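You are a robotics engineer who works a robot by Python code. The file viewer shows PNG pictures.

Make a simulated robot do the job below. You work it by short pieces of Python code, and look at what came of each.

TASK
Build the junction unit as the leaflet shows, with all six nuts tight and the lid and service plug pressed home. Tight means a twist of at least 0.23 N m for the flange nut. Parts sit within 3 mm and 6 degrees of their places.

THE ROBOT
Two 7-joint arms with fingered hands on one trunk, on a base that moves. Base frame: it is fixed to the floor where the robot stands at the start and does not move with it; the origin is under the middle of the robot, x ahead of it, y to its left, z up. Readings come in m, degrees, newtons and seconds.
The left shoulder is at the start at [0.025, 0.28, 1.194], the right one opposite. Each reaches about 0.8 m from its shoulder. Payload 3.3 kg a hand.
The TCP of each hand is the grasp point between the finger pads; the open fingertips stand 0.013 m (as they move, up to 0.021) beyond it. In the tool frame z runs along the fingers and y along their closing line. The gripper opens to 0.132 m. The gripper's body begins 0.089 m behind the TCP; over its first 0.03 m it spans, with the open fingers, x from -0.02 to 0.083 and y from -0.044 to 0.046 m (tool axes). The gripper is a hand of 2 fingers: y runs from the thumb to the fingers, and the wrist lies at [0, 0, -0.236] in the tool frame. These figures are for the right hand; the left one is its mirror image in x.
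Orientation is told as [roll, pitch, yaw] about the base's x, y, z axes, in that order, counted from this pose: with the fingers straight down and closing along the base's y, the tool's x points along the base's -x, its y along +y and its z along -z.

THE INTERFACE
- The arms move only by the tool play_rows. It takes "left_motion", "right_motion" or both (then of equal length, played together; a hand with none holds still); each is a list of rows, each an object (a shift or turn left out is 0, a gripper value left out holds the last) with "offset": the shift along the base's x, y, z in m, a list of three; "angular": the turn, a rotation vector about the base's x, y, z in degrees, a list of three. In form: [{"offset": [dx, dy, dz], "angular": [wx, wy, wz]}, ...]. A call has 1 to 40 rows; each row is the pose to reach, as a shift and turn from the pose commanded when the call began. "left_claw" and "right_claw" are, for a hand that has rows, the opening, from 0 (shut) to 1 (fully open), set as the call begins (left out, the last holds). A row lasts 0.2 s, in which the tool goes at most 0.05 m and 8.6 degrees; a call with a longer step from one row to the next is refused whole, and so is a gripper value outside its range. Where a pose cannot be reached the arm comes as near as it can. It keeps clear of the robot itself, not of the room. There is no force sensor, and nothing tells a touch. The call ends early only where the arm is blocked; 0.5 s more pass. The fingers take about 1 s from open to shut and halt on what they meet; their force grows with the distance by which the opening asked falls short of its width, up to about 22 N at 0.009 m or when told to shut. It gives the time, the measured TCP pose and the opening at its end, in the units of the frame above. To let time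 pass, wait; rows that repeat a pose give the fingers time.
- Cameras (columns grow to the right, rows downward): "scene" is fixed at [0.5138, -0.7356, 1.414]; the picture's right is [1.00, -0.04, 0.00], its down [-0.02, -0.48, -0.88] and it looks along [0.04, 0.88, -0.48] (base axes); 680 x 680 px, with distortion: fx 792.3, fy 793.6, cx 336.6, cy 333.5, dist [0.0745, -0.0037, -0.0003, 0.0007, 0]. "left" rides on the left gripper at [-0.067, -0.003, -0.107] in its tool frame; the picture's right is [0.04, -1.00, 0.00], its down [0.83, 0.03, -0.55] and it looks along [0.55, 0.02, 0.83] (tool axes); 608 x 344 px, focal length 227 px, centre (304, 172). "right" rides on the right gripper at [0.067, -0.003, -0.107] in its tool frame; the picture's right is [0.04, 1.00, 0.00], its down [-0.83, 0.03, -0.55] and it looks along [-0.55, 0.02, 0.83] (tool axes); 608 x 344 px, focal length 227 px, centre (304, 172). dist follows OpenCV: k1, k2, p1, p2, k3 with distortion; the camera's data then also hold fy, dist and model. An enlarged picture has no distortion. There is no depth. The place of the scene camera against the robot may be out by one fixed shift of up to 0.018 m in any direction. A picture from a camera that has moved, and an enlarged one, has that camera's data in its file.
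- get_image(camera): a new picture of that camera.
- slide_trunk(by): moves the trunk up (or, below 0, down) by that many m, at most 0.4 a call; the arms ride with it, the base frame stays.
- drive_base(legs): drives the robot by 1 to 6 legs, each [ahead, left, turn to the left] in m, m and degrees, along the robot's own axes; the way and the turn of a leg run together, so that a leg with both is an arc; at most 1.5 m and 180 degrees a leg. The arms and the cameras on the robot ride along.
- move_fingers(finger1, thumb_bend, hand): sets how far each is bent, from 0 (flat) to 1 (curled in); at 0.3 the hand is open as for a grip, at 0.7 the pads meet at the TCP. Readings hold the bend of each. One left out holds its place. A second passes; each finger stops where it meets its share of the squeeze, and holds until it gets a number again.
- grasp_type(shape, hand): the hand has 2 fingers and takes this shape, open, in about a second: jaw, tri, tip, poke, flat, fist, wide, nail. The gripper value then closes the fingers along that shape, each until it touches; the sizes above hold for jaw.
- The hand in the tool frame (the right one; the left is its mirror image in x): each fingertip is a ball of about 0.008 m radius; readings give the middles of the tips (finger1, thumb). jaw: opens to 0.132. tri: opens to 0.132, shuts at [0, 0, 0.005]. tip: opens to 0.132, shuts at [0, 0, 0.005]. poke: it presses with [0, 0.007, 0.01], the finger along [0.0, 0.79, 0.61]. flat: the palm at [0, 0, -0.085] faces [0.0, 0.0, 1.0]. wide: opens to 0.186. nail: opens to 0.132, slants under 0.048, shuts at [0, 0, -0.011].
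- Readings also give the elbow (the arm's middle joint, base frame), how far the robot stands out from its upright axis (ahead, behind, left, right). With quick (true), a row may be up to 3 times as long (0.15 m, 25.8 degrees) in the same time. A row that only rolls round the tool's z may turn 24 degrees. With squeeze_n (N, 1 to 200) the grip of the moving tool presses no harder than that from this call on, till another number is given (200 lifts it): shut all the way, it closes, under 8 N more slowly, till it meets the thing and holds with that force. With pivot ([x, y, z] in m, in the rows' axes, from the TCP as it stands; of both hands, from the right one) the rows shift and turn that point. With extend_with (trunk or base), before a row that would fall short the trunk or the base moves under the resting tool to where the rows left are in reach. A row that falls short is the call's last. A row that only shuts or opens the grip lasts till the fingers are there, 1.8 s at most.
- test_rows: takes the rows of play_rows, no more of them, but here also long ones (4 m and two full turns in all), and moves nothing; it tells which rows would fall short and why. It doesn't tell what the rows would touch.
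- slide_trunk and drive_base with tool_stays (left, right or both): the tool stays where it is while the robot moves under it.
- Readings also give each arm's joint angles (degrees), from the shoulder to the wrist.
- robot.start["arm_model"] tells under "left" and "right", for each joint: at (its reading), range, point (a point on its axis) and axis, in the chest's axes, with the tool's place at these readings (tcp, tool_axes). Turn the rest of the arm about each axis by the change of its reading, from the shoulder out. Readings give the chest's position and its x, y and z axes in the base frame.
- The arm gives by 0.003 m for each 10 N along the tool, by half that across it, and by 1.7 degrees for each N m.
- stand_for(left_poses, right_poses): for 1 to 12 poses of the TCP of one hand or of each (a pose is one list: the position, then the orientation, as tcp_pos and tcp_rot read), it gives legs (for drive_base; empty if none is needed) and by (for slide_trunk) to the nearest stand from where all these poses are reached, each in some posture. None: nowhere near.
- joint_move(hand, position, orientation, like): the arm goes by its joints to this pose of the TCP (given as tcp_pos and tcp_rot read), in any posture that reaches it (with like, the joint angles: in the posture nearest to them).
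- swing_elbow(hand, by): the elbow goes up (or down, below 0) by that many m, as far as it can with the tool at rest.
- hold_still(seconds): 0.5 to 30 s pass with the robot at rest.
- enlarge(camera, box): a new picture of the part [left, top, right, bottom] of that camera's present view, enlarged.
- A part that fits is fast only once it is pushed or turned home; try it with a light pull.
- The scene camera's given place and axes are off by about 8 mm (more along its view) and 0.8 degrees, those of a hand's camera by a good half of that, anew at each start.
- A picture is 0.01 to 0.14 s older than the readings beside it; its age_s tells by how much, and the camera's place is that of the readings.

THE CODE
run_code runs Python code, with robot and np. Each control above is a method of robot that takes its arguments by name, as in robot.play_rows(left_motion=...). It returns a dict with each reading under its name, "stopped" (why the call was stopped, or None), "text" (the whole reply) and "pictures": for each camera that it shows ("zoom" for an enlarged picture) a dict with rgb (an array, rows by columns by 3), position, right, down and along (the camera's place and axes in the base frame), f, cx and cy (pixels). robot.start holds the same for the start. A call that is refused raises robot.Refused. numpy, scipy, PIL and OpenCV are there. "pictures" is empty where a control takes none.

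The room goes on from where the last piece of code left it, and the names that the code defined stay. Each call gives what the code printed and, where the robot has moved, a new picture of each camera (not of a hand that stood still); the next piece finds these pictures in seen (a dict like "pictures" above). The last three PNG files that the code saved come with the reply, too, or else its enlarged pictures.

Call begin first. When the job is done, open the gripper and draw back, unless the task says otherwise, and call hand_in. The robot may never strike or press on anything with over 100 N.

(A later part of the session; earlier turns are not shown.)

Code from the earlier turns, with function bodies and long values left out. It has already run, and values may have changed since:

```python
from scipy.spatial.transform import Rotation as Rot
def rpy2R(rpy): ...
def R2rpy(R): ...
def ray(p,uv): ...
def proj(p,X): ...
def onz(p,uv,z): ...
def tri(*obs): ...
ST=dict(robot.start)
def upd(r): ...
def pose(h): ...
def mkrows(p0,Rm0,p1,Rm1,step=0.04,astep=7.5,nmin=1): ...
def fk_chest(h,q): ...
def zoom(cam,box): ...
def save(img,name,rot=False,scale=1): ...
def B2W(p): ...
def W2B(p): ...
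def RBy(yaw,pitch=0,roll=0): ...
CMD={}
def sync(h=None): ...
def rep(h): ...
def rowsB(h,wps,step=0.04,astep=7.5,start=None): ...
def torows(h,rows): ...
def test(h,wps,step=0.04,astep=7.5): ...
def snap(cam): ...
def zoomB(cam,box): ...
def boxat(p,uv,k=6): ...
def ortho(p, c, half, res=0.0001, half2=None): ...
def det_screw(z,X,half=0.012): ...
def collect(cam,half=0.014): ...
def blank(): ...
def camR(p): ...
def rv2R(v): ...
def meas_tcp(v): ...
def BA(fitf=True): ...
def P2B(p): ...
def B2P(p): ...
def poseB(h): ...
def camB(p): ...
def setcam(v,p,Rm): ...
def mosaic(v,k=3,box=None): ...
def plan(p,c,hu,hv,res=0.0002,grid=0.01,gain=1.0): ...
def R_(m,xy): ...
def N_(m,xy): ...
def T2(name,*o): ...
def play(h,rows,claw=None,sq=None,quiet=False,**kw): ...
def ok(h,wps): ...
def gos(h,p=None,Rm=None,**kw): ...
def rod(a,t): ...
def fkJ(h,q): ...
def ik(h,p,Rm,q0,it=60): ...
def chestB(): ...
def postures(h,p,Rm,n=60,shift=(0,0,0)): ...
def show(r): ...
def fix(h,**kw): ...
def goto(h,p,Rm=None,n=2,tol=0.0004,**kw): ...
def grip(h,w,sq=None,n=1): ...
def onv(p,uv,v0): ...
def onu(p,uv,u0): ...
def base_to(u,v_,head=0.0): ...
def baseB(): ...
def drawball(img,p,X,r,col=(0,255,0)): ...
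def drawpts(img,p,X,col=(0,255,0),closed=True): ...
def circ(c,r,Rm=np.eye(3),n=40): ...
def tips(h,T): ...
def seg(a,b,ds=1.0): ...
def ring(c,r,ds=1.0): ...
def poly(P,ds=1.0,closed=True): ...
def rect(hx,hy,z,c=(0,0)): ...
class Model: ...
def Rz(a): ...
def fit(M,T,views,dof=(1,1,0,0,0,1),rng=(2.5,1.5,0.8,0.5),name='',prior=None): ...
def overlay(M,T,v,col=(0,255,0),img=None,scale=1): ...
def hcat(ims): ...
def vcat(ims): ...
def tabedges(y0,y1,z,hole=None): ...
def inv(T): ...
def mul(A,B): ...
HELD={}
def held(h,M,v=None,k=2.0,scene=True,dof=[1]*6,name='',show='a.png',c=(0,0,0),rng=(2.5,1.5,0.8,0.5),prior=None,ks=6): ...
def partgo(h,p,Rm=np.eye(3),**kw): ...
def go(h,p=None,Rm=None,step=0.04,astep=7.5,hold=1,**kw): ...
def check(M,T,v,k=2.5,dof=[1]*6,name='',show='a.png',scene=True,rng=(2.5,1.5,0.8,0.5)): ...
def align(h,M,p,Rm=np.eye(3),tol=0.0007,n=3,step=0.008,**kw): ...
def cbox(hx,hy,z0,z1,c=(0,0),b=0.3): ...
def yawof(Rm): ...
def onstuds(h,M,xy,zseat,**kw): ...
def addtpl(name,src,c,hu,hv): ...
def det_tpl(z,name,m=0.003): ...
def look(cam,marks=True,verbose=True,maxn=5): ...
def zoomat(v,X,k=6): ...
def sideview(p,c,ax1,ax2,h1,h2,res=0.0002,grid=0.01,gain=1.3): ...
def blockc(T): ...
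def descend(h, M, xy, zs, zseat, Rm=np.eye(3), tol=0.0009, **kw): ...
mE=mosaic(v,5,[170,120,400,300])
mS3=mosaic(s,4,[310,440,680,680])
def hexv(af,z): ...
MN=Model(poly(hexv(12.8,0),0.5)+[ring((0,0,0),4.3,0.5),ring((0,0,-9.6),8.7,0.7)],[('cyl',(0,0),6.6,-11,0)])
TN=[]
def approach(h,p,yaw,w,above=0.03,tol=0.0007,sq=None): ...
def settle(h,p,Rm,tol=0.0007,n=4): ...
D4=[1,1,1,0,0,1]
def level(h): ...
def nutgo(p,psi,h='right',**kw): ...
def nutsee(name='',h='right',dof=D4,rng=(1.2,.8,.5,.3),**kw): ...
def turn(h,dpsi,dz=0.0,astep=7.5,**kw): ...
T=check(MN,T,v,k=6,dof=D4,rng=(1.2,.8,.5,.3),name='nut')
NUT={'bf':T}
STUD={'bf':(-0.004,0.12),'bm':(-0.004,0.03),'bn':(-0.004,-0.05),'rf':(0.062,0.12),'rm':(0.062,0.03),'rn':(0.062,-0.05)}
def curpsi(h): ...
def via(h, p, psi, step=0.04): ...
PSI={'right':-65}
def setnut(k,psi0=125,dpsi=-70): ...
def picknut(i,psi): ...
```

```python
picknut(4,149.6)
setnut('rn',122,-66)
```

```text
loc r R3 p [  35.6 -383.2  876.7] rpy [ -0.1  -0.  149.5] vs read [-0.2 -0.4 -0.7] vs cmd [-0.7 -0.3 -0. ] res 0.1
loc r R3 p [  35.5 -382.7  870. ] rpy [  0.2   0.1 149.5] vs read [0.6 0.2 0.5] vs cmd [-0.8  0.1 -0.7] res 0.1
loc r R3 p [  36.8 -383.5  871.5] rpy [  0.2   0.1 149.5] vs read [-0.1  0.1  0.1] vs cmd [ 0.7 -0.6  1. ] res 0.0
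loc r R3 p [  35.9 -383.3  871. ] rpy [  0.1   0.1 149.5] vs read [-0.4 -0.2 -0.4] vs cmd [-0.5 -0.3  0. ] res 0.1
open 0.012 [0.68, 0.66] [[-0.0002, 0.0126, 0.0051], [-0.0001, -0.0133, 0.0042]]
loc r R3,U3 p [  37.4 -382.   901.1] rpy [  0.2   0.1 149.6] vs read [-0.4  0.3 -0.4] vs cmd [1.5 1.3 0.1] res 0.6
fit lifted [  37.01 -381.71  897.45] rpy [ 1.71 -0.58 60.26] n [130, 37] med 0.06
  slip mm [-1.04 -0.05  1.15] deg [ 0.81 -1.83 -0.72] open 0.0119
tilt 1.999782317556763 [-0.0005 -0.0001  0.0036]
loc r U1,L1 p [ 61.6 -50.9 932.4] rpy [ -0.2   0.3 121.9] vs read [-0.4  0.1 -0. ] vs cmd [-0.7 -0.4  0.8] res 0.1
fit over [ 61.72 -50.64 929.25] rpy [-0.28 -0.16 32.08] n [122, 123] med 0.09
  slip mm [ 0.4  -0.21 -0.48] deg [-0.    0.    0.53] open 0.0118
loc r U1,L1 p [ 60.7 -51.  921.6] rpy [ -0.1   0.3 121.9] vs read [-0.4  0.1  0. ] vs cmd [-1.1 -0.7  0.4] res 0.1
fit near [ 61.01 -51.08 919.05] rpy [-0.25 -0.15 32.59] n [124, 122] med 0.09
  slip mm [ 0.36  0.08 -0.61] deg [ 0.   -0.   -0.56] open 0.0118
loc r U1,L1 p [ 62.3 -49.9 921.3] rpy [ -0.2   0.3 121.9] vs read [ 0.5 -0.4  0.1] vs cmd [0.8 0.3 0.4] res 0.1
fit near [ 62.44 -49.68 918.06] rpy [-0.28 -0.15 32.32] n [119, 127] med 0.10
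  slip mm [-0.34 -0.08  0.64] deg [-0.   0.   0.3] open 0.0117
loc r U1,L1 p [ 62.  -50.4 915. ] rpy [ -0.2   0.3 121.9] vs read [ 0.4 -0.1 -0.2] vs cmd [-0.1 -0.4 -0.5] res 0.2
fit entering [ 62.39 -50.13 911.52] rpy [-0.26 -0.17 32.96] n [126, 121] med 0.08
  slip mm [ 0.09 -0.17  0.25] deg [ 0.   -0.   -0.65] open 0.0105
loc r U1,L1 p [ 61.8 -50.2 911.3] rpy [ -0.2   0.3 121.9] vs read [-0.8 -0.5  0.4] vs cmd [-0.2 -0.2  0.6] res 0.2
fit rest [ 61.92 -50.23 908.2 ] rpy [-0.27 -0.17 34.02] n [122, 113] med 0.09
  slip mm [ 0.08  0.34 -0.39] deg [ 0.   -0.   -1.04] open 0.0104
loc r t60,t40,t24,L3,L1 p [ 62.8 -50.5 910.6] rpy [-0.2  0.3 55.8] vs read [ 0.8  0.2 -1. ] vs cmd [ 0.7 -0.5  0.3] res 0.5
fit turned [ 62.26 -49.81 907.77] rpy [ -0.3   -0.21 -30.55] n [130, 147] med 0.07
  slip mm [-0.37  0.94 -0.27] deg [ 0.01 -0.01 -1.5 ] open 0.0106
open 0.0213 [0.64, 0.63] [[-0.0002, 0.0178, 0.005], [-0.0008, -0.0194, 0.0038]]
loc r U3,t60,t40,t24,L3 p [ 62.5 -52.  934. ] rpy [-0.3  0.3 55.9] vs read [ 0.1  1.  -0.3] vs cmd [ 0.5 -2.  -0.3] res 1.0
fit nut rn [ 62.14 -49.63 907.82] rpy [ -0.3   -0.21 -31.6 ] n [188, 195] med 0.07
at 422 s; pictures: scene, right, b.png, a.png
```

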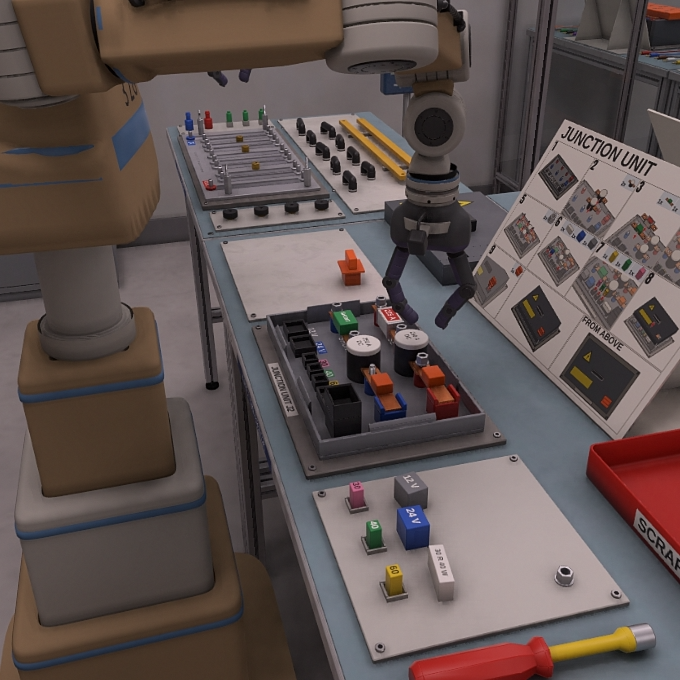

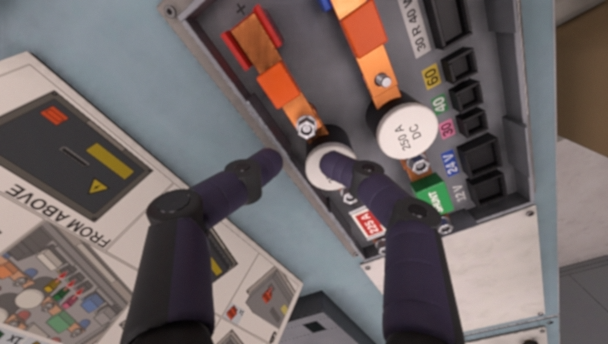

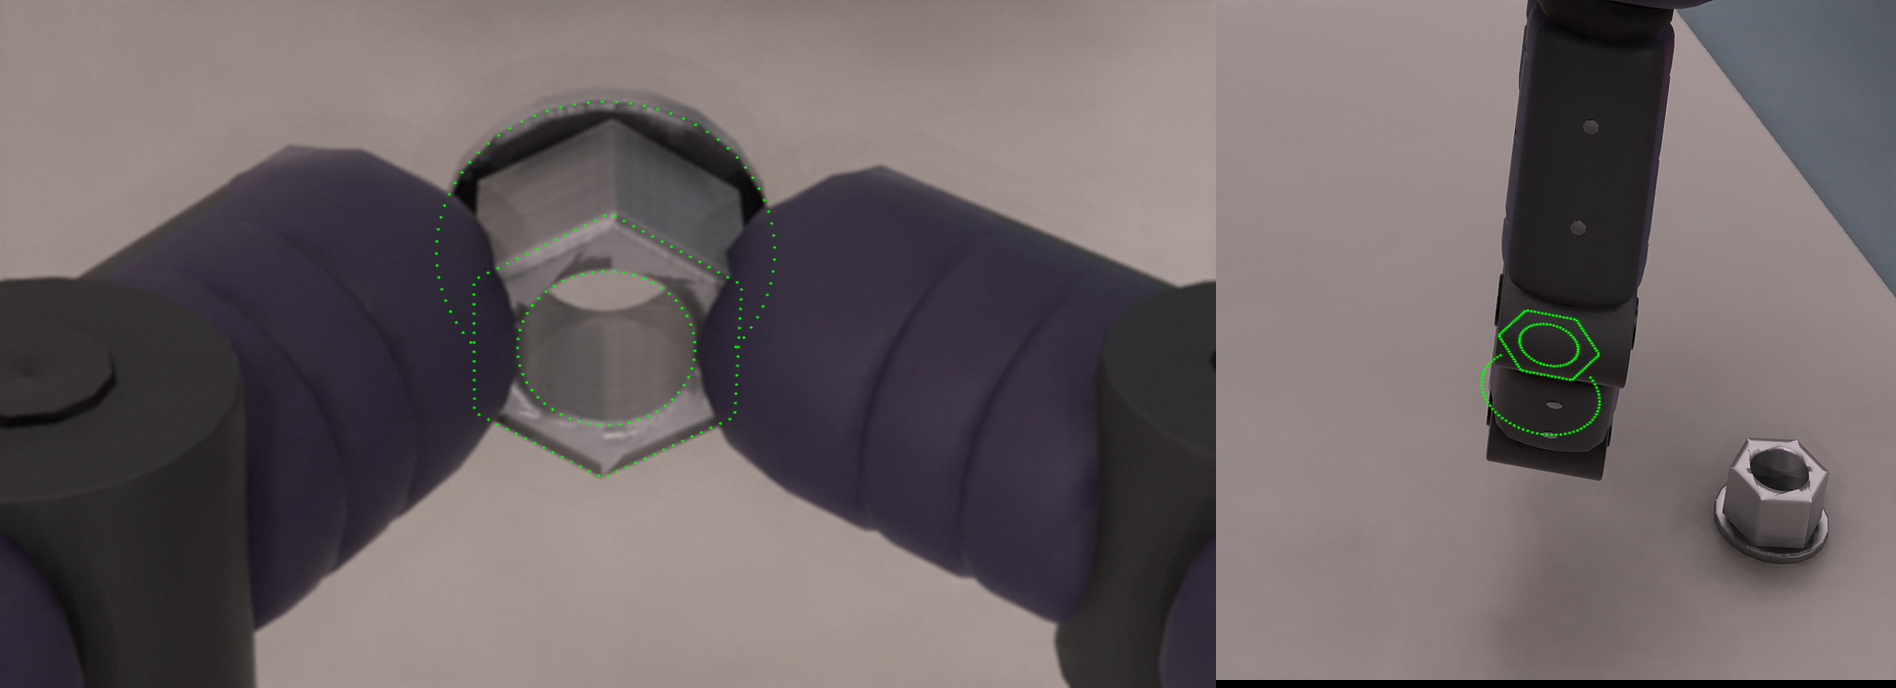

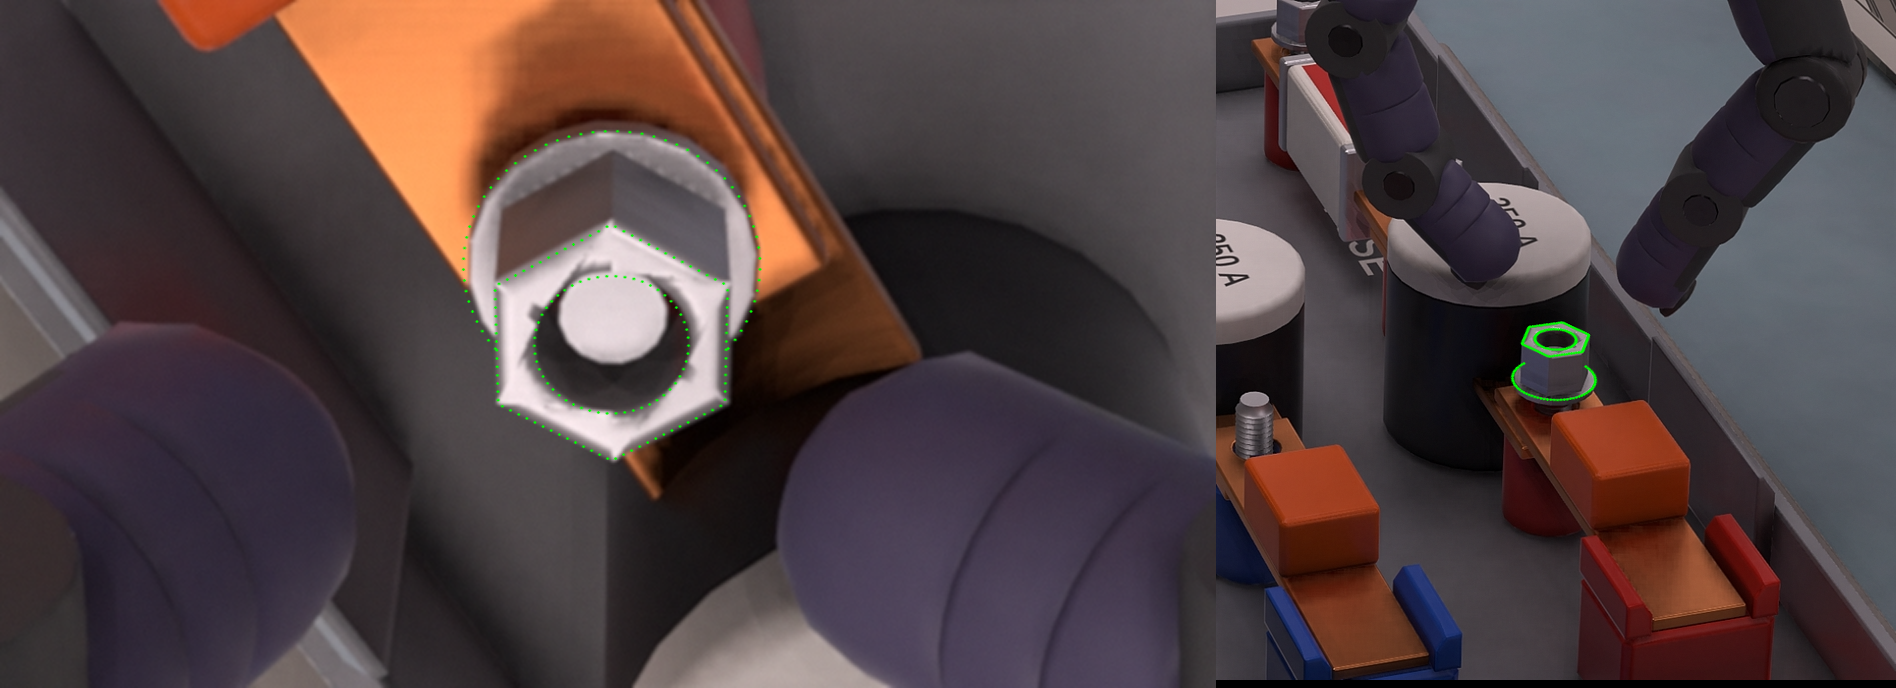

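```python
picknut(5,100.5)
setnut('bn',122,-66)
PSI['right']=curpsi('right');via('right',[-0.03,-0.42,0.98],-60)
v=fix('right');mG=mosaic(v,4,[100,20,500,260]);save(mG['rgb'],'c.png')
```

```text
loc r R4,R1,R3,U3 p [  76.1 -387.6  877.1] rpy [ -0.3   0.4 100.6] vs read [0.1 0.5 0. ] vs cmd [0.2 0.6 0.4] res 0.5
loc r R4,R3,U3 p [  77.1 -387.7  870.3] rpy [  0.2   0.1 100.6] vs read [ 0.3 -0.  -0.4] vs cmd [ 1.2  0.5 -0.4] res 0.3
loc r R4,R1,R3,U3 p [  76.2 -388.3  871.3] rpy [  0.   -0.4 100.5] vs read [ 0.4  0.  -0.4] vs cmd [-0.1 -0.3  0.8] res 0.7
loc r R4,R1,R3,U3 p [  75.7 -388.   870.2] rpy [  0.1  -0.4 100.5] vs read [ 0.  -0.   0.2] vs cmd [-0.3  0.2 -0.7] res 0.5
open 0.0117 [0.68, 0.67] [[-0.0007, 0.0115, 0.0048], [-0.0002, -0.013, 0.0048]]
loc r R4,R1,R3,U3 p [  75.1 -388.2  900.1] rpy [  0.   -0.4 100.5] vs read [-0.2  0.2 -0.6] vs cmd [-0.6 -0.2 -0.2] res 0.4
fit lifted [  74.97 -388.68  898.05] rpy [ 1.63 -0.25 10.38] n [137, 134] med 0.08
  slip mm [-0.03  0.18 -0.5 ] deg [ 0.26 -1.27  0.12] open 0.0113
tilt 1.2910779432882138 [0.0005 0.0002 0.002 ]
loc r t30R,U1,t24,t12,U4 p [ -4.5 -48.2 929.5] rpy [  0.1   0.1 122. ] vs read [ 0.3 -0.3  0.2] vs cmd [-0.4  1.3 -0.5] res 1.3
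fit over [ -4.39 -48.36 927.21] rpy [-0.07  0.14 32.76] n [123, 111] med 0.07
  slip mm [-0.25 -0.19  0.33] deg [ 0.    0.   -0.93] open 0.0113
loc r U1,t24,L3,L1 p [ -4.6 -49.7 922.5] rpy [  0.    0.1 121.9] vs read [-0.  -0.  -0.1] vs cmd [-0.5  0.1  2.2] res 1.5
fit near [ -4.53 -49.91 920.13] rpy [-0.1   0.04 32.43] n [124, 111] med 0.07
  slip mm [-0.01  0.01  0.04] deg [-0.   -0.    0.26] open 0.0113
loc r U1,t24,L3,L1 p [ -5.2 -48.9 915.2] rpy [  0.1   0.1 121.9] vs read [-0.3  0.5  0.3] vs cmd [-0.7  0.9 -0.4] res 1.3
fit entering [ -5.28 -48.93 912.54] rpy [-0.09  0.11 32.04] n [130, 121] med 0.10
  slip mm [-0.23  0.08  0.25] deg [-0.   -0.    0.41] open 0.0113
loc r U1,L3,L1 p [ -4.3 -49.2 909.9] rpy [  0.1   0.1 121.9] vs read [-0.1  0.5 -0.2] vs cmd [0.1 0.6 0. ] res 0.8
fit rest [ -4.11 -49.85 908.01] rpy [-0.14  0.07 32.57] n [132, 127] med 0.07
  slip mm [ 0.69  0.13 -0.72] deg [ 0.    0.   -0.57] open 0.0112
loc r t30R,t60,t40,U3,L1 p [ -4.3 -48.9 909. ] rpy [-0.1  0.1 56. ] vs read [0.1 0.3 0.5] vs cmd [ 0.1  0.8 -0.4] res 0.4
fit turned [ -3.88 -49.76 907.81] rpy [ -0.07  -0.07 -29.55] n [128, 147] med 0.06
  slip mm [-0.23 -1.01 -0.67] deg [ 0.   -0.   -3.78] open 0.0113
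open 0.0199 [0.64, 0.64] [[0.0004, 0.0175, 0.0048], [-0.0001, -0.0194, 0.0046]]
loc r t30R,t60,U3,U2,L1 p [ -5.8 -48.9 932.3] rpy [-0.   0.1 56. ] vs read [-0.7  0.4 -0.6] vs cmd [-1.4  0.9 -1.2] res 0.4
fit nut bn [ -3.88 -49.64 907.76] rpy [ -0.07  -0.07 -31.56] n [183, 194] med 0.06
loc r R1,R4 p [ -27.2 -419.3  981.6] rpy [ -0.2   0.1 -60. ] vs read [ 0.2 -0.3  0.4] vs cmd [2.8 0.7 1.6] res 0.2
at 453 s; pictures: scene, right, b.png, a.png, c.png
```

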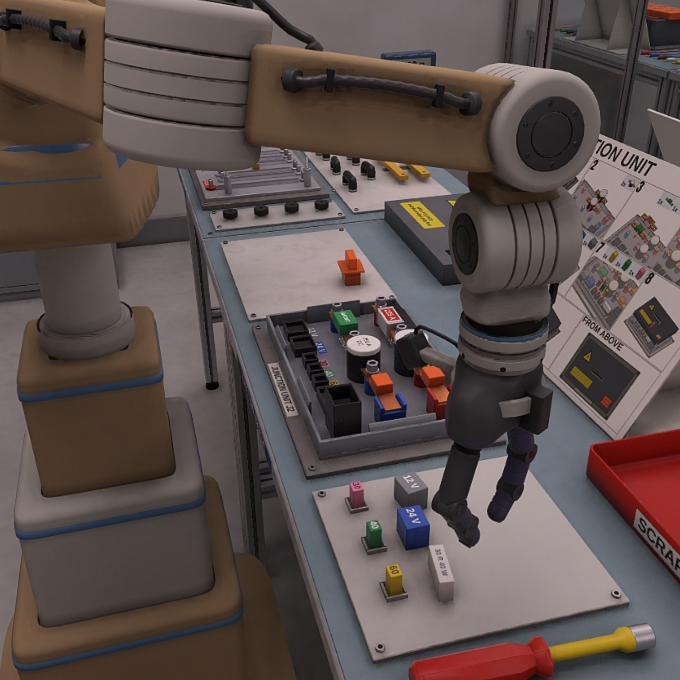

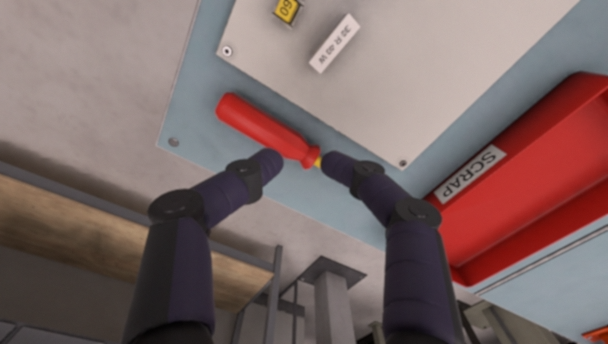

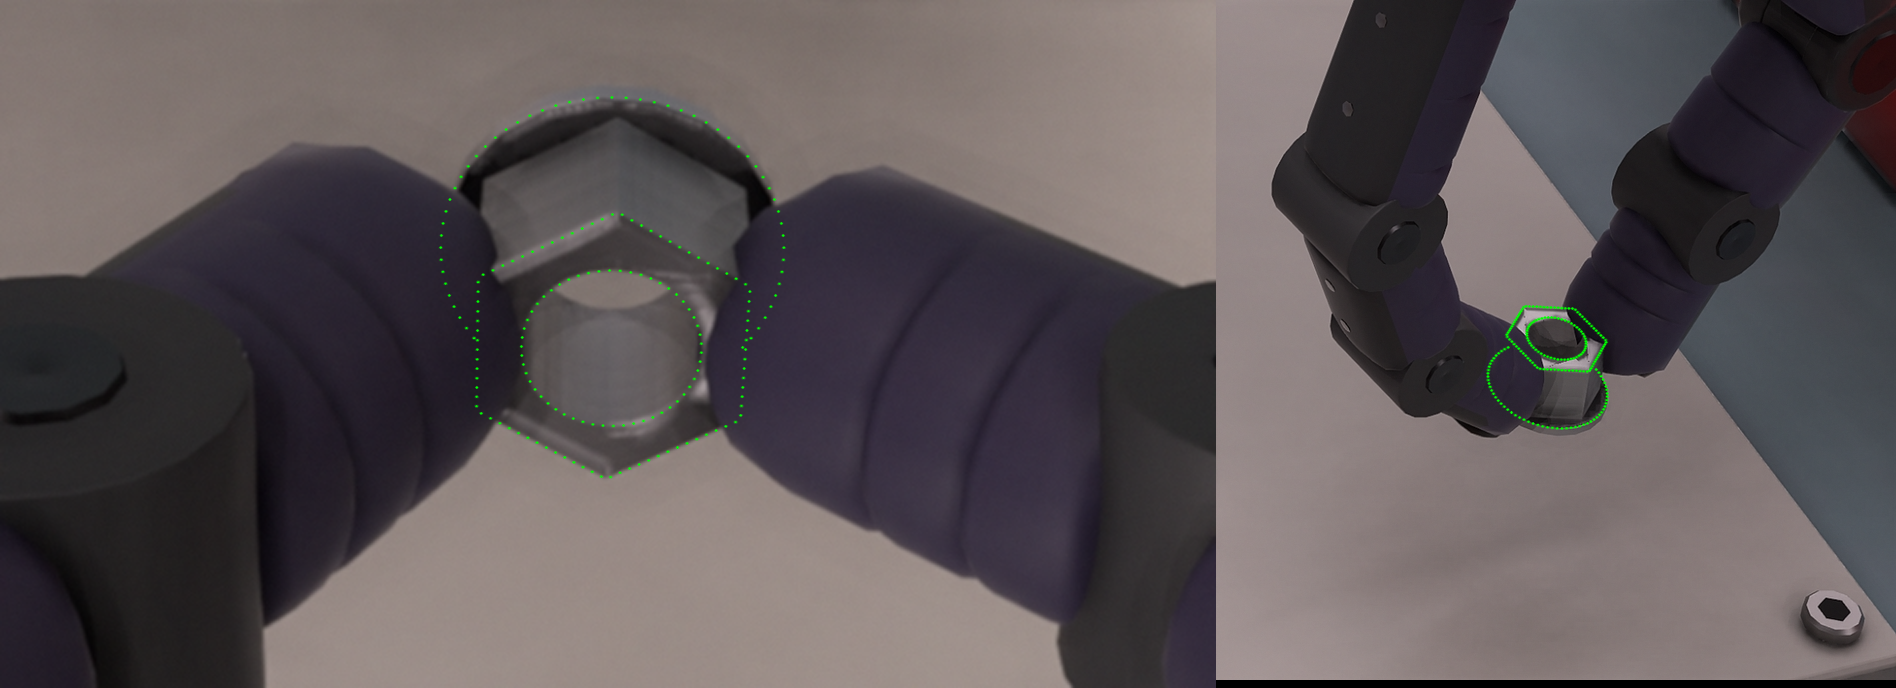

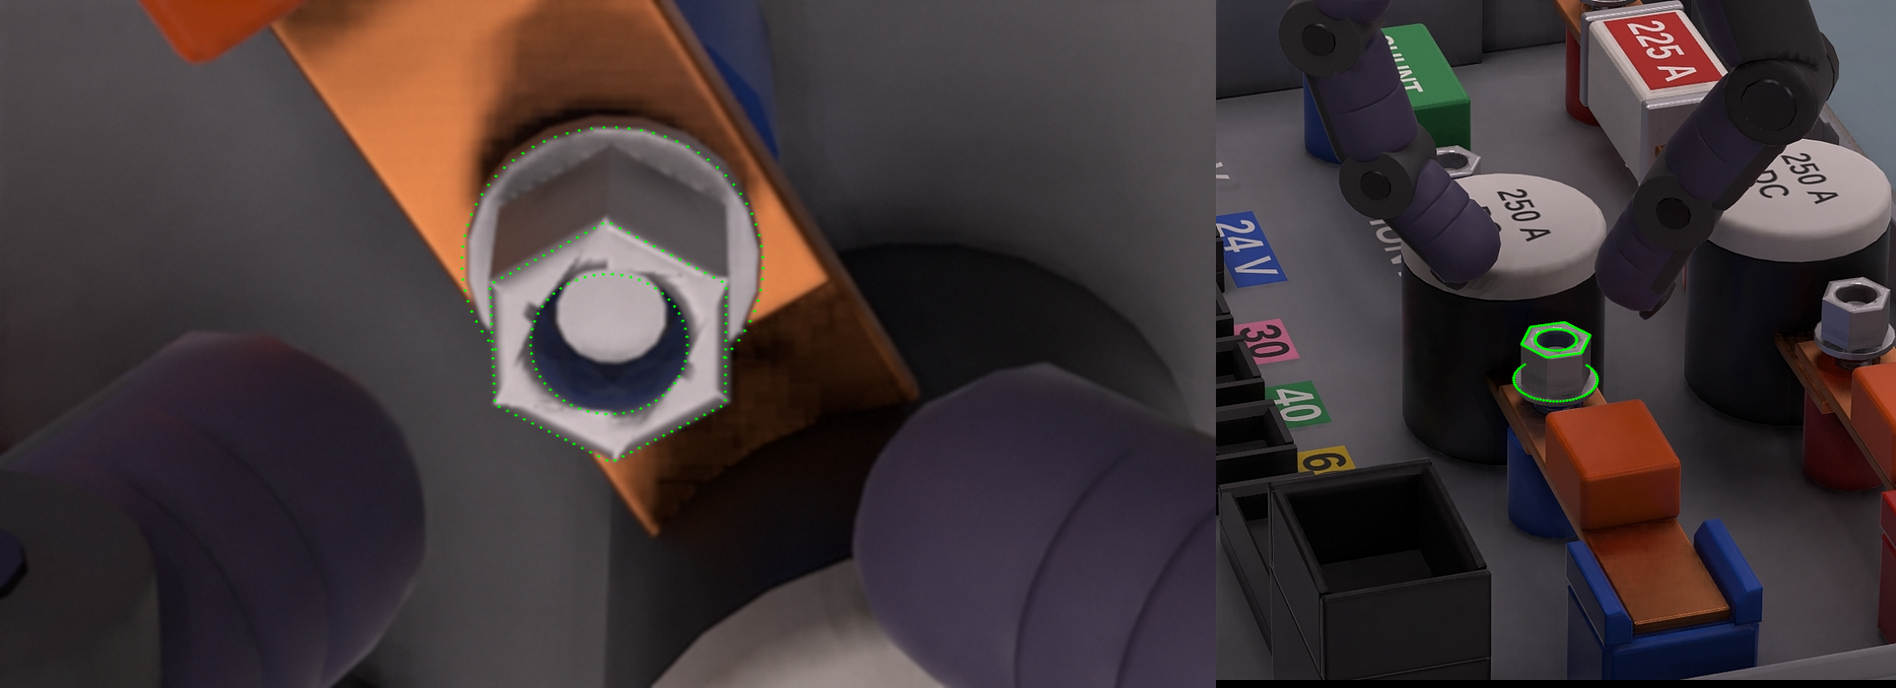

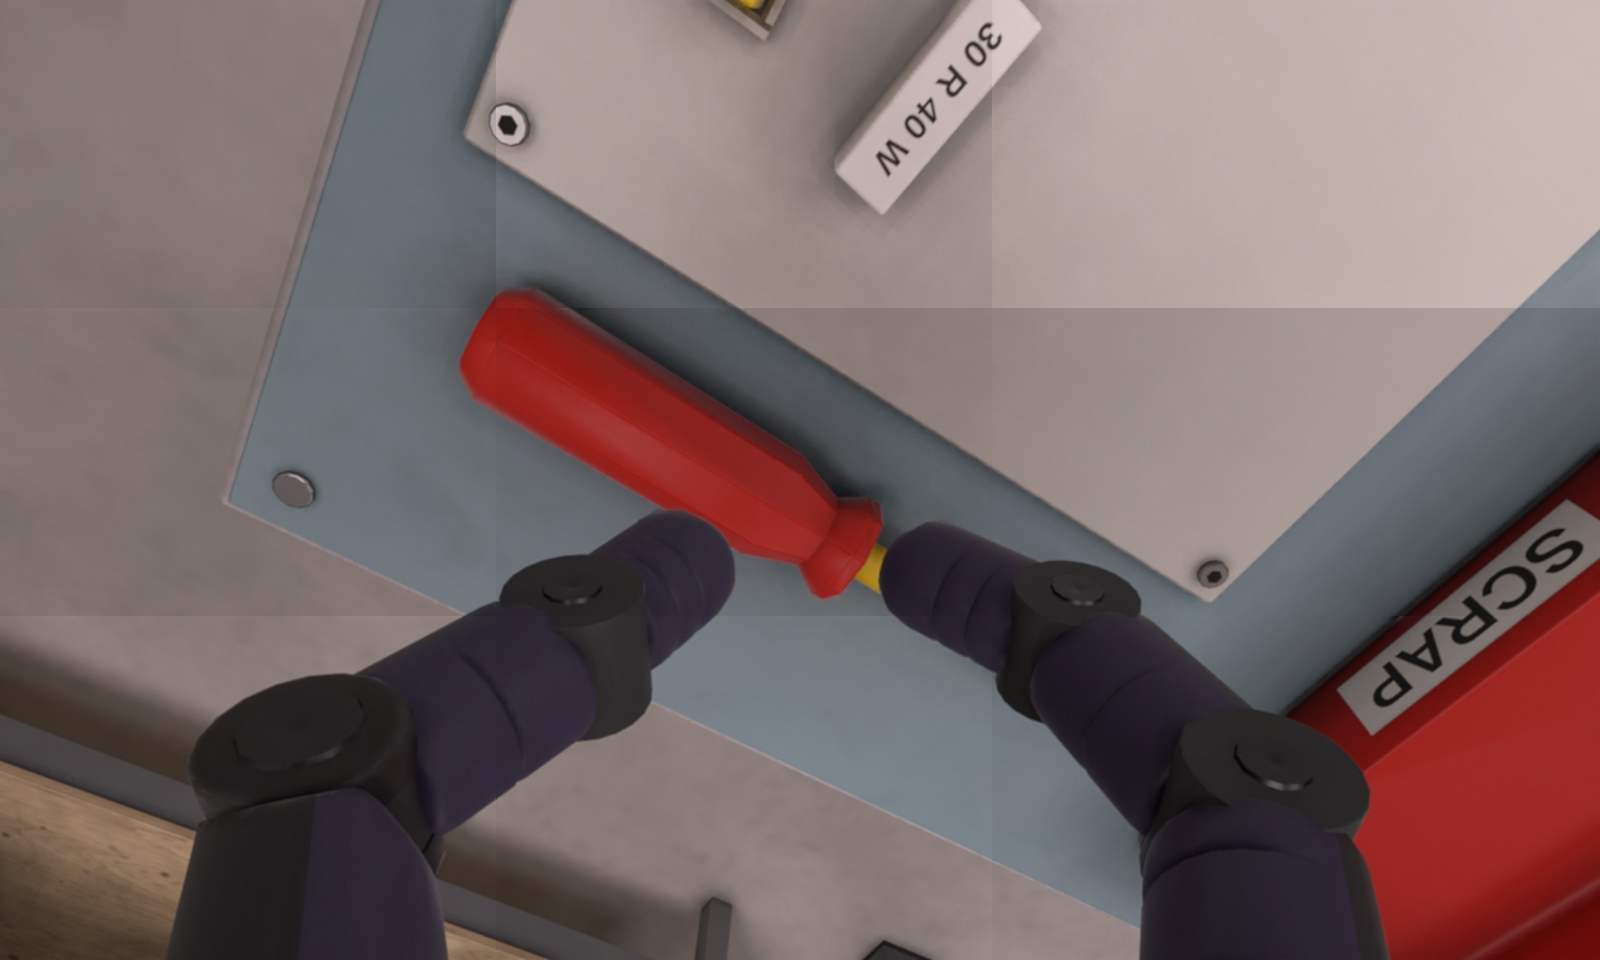

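```python
grip('right',0.10,sq=200)
via('right',[0.02,-0.45,0.97],-90)
v=fix('right');mG=mosaic(v,3,[100,0,500,230])
save(vcat([np.rot90(plan(m,[0.01,-0.46,0.8655],0.12,0.04,0.000167),-1) for m in (mG,mE,mS3)]),'a.png')
via('right',[0.13,-0.46,0.96],120);
v=fix('right');print(v['position'])
```

```text
open 0.0992 [0.4, 0.4] [[-0.0002, 0.0582, 0.005], [0.0004, -0.0589, 0.005]]
loc r R4,R1 p [  18.8 -449.7  970.2] rpy [  0.   -0.3 -90.1] vs read [ 0.8 -0.3  0.6] vs cmd [-1.2  0.3  0.2] res 0.3
right hand would fall short: row 11, 12, 13, 14, 15, 16, 17, 18, 19, 20, 21, 22, 23, 24, 25, 26, 27, 28, 29, 30 (row 11: joint 3 at its end (1 is at the shoulder); short by 0.002 m and 3.0 degrees; no clear posture reaches the last pose from here; it does with the base 0.1 m ahead and 0.0 to the left; it does with the tool turned by [-2.0, -30.0, 0.0] degrees about the base axes; with extend_with 
Traceback (most recent call last):
  File "code66", line 6, in <module>
    via('right',[0.13,-0.46,0.96],120);
    ~~~^^^^^^^^^^^^^^^^^^^^^^^^^^^^^^^
  File "code61", line 9, in via
    if not ok(h,wps): raise RuntimeError('unreachable')
                      ^^^^^^^^^^^^^^^^^^^^^^^^^^^^^^^^^
RuntimeError: unreachable
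at 456 s; pictures: scene, right, a.png
```

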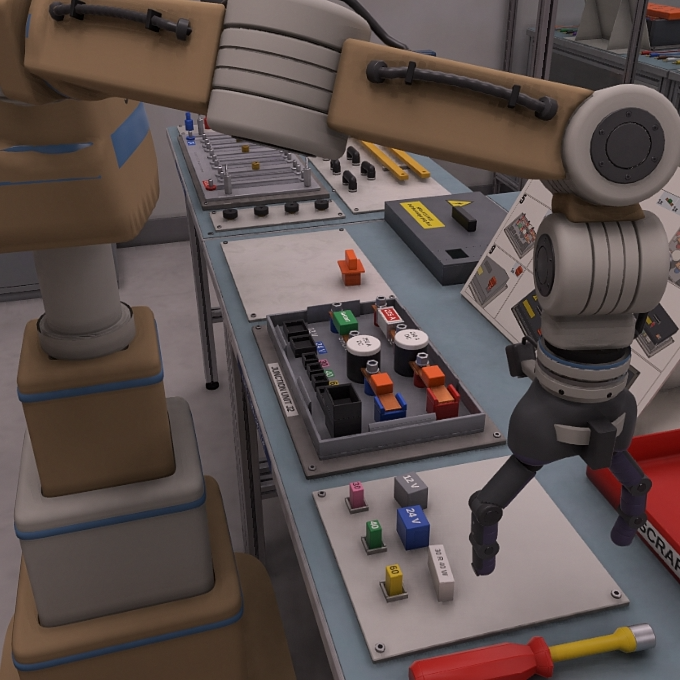

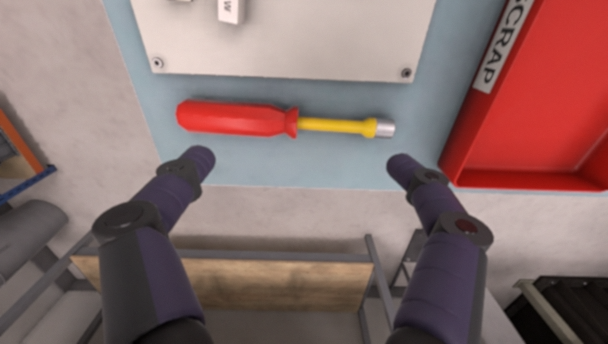

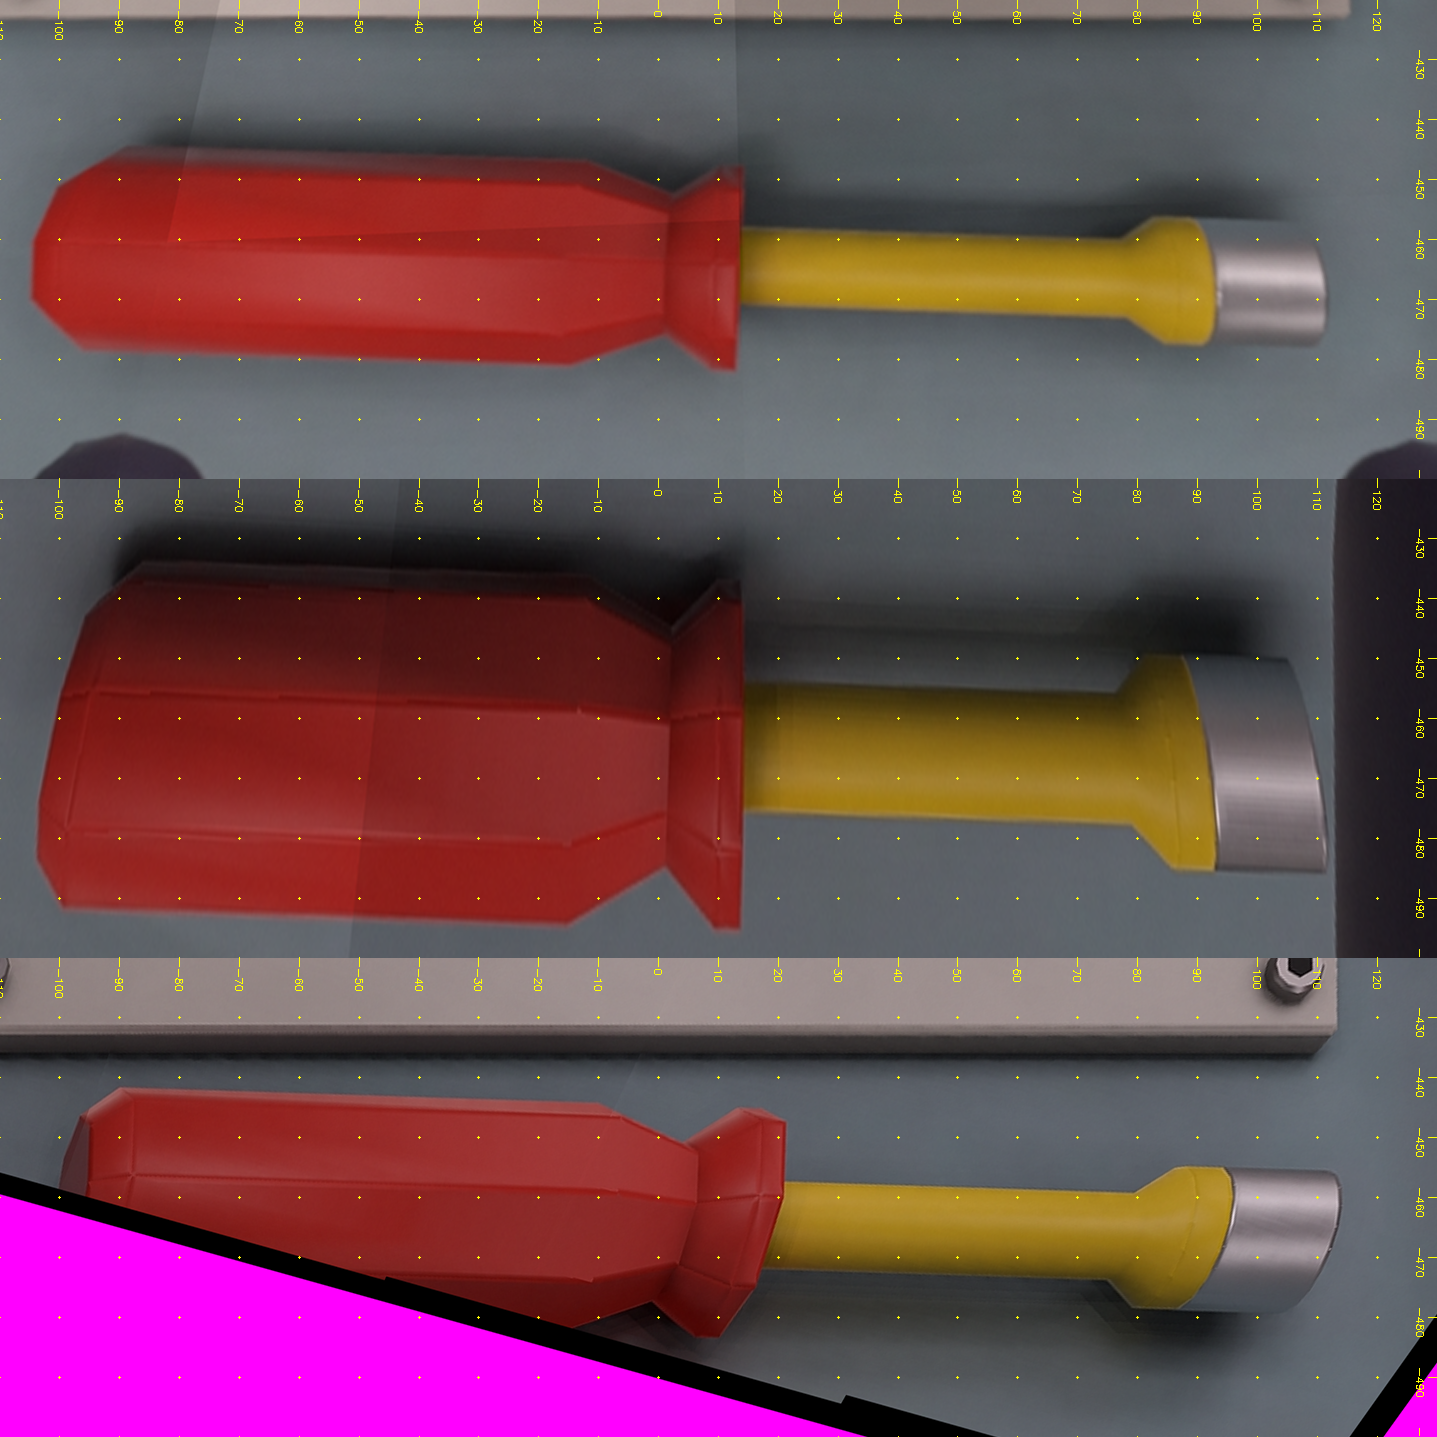

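```python
DRV0=dict(end=np.array([-0.098,-0.4622,0.8665]),tip=np.array([0.108,-0.4668,0.8665]))
PSI['right']=-90;via('right',[-0.03,-0.33,1.0],0)
base_to(-0.39,-0.03);fix('right');rep('left')
Rx=lambda a:Rot.from_euler('x',a,degrees=True).as_matrix()
Ry=lambda a:Rot.from_euler('y',a,degrees=True).as_matrix()
RH=Rx(90)@RBy(-90);print(RH)
print(test('right',[([-0.022,-0.464,0.95],RBy(0)),([-0.022,-0.464,0.87],RBy(0))]))
for yaw in (0,-20,-40):
  for p in ([-0.06,-0.1,1.12],[-0.06,-0.05,1.08],[-0.02,-0.15,1.12]):
    print(yaw,p,test('right',[([-0.04,-0.3,1.1],RBy(-90+yaw)),(p,Rz(yaw)@RH)])[:230])
for p in ([-0.06,-0.1,1.175],[-0.06,-0.05,1.135],[-0.02,-0.15,1.175]):
    print(p,test('left',[(np.array(p)+[0,0,0.06],RBy(120)),(p,RBy(120))])[:230])
```

```text
base [-0.388  -0.0233 -0.46  ] None
loc r R1,R4,R3,U3 p [ -68.3 -530.   997.4] rpy [ 0.3  0.1 -0.1] vs read [ 0.4 -1.1 -0.3] vs cmd [ 0.5 -0.2 -0.2] res 0.6
l t461 p [-0.1097  0.304   1.1518] rpy [ -0.1  -0.3 119. ] err mm [0. 0. 0.] deg [0. 0. 0.] open 0.0273 q [146.1, 52.4, -122.4, 134.6, -78.5, 32.3, 15.1]
[[-0.  1.  0.]
 [ 0.  0.  1.]
 [ 1.  0. -0.]]
every row is in reach
0 [-0.06, -0.1, 1.12] every row is in reach
0 [-0.06, -0.05, 1.08] every row is in reach
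0 [-0.02, -0.15, 1.12] every row is in reach
-20 [-0.06, -0.1, 1.12] right hand would fall short: row 14, 15, 16, 17, 18, 19, 20, 21, 22, 23 (row 14: joint 5, 7 at its end (1 is at the shoulder); short by 0.005 m and 2.0 degrees; another posture of the arm reaches the last pose; with extend_with th
-20 [-0.06, -0.05, 1.08] right hand would fall short: row 14, 15, 16, 17, 18, 19, 20, 21, 22, 23, 24 (row 14: joint 5, 7 at its end (1 is at the shoulder); short by 0.005 m and 2.0 degrees; another posture of the arm reaches the last pose; with extend_wit
-20 [-0.02, -0.15, 1.12] right hand would fall short: row 14, 15, 16, 17, 18, 19, 20 (row 14: joint 5, 7 at its end (1 is at the shoulder); short by 0.005 m and 2.0 degrees; another posture of the arm reaches the last pose; with extend_with the robot look
-40 [-0.06, -0.1, 1.12] right hand would fall short: row 15, 16, 17, 18, 19, 20, 21, 22, 23, 24, 25, 26, 27, 28, 29, 30 (row 15: joint 5, 7 at its end (1 is at the shoulder); short by 0.006 m and 3.0 degrees; another posture of the arm reaches the last p
-40 [-0.06, -0.05, 1.08] right hand would fall short: row 15, 16, 17, 18, 19, 20, 21, 22, 23, 24, 25, 26, 27, 28, 29, 30 (row 15: joint 5, 7 at its end (1 is at the shoulder); short by 0.006 m and 3.0 degrees; another posture of the arm reaches the last p
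-40 [-0.02, -0.15, 1.12] right hand would fall short: row 15, 16, 17, 18, 19, 20, 21, 22, 23, 24, 25, 26, 27, 28, 29, 30 (row 15: joint 5, 7 at its end (1 is at the shoulder); short by 0.006 m and 3.0 degrees; another posture of the arm reaches the last p
[-0.06, -0.1, 1.175] left hand would fall short: row 10, 11, 12, 13 (row 10: the arm would meet the robot's body; short by 0.019 m and 0.0 degrees; no clear posture reaches the last pose from here; it does with the base 0.0 m ahead and -0.1 to the lef
[-0.06, -0.05, 1.135] left hand would fall short: row 10, 11, 12 (row 10: the arm would meet the robot's body; short by 0.01 m and 0.0 degrees; the last pose is in reach with the trunk moved by 0.05 m; with extend_with the robot looks for a place from 
[-0.02, -0.15, 1.175] left hand would fall short: row 9, 10, 11, 12, 13, 14 (row 9: the arm would meet the robot's body; short by 0.005 m and 0.0 degrees; no clear posture reaches the last pose from here; it does with the base 0.0 m ahead and -0.2 to t
at 461 s; pictures: scene, right, left, 2691_zoom.png, 2692_zoom.png, 2693_zoom.png
```

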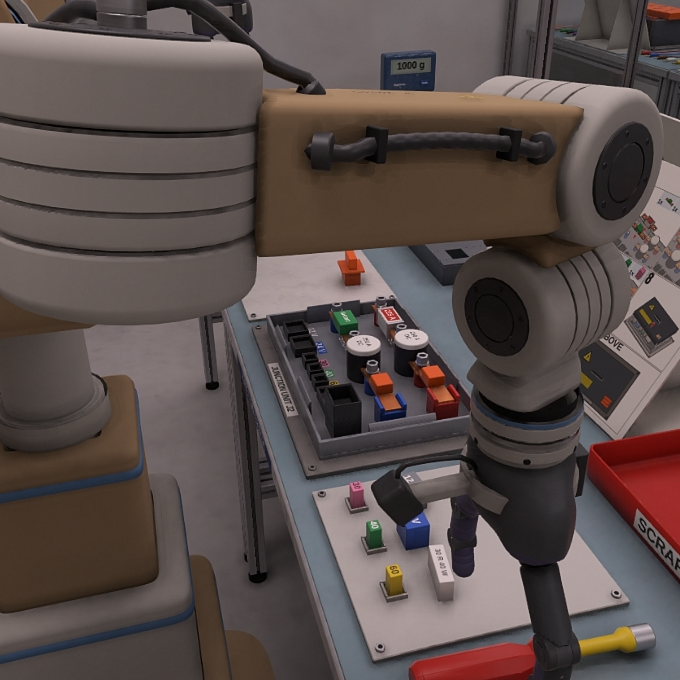

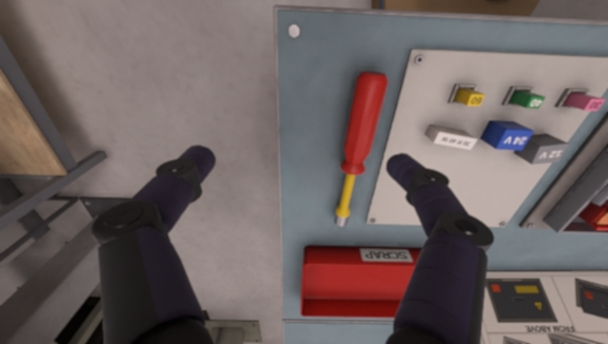

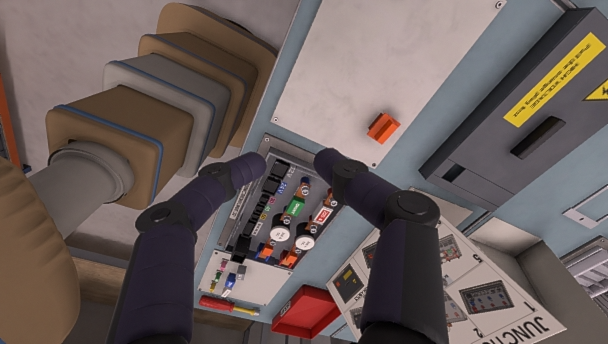

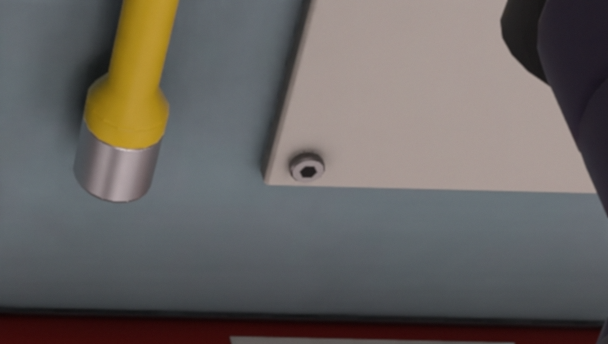

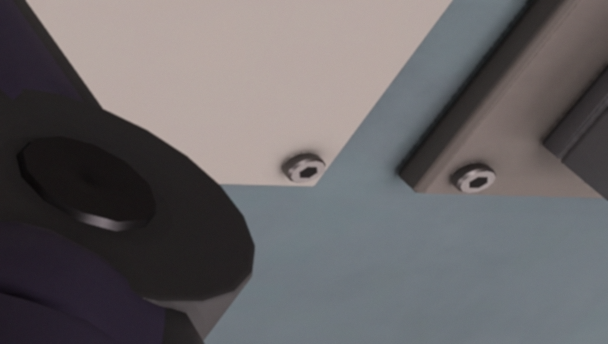

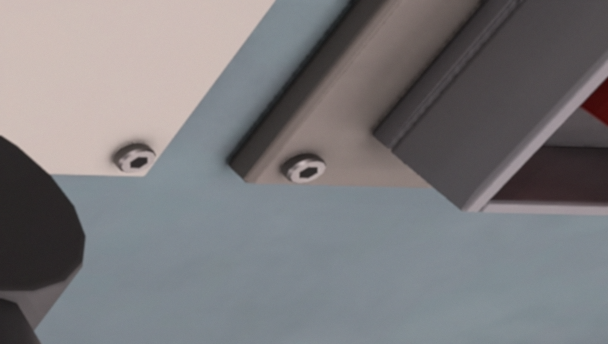

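```python
for p in ([-0.06,0.02,1.08],[-0.06,0.06,1.08],[-0.04,0.04,1.06]):
    print(p,test('right',[([-0.04,-0.3,1.1],RBy(-90)),(p,RH)])[:230])
    print(p,test('left',[(np.array(p)+[0,0,0.12],RBy(120)),(np.array(p)+[0,0,0.055],RBy(120))])[:230])
PSI['right']=0
v=approach('right',[-0.022,-0.4639,0.8712],-1.3,0.043,above=0.05,tol=0.0008)
grip('right',0.0,sq=200)
v=fix('right');z=zoomat(v,(304,150),2.0);save(z['rgb'],'a.png',scale=2)
```

```text
[-0.06, 0.02, 1.08] every row is in reach
[-0.06, 0.02, 1.08] every row is in reach
[-0.06, 0.06, 1.08] every row is in reach
[-0.06, 0.06, 1.08] every row is in reach
[-0.04, 0.04, 1.06] every row is in reach
[-0.04, 0.04, 1.06] every row is in reach
open 0.0433 [0.58, 0.56] [[-0.0008, 0.0289, 0.005], [0.0003, -0.0299, 0.0037]]
loc r R4,R3 p [ -19.1 -464.3  878.5] rpy [-0.1 -0.1 -1.3] vs read [ 0.6 -0.2 -0.3] vs cmd [ 2.9 -0.4  1.3] res 0.2
loc r R4,R3 p [ -21.6 -463.6  870.4] rpy [-0.1 -0.  -1.2] vs read [0.  0.1 0.3] vs cmd [ 0.4  0.3 -0.8] res 0.0
open 0.0245 [0.63, 0.62] [[-0.0001, 0.0201, 0.006], [-0.0002, -0.0199, 0.0035]]
loc r R4,R3 p [ -21.5 -463.5  870.4] rpy [-0.1 -0.1 -1.2] vs read [-0.   0.1  0.3] vs cmd [0.1 0.1 0. ] res 0.0
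at 469 s; pictures: scene, right, a.png
```

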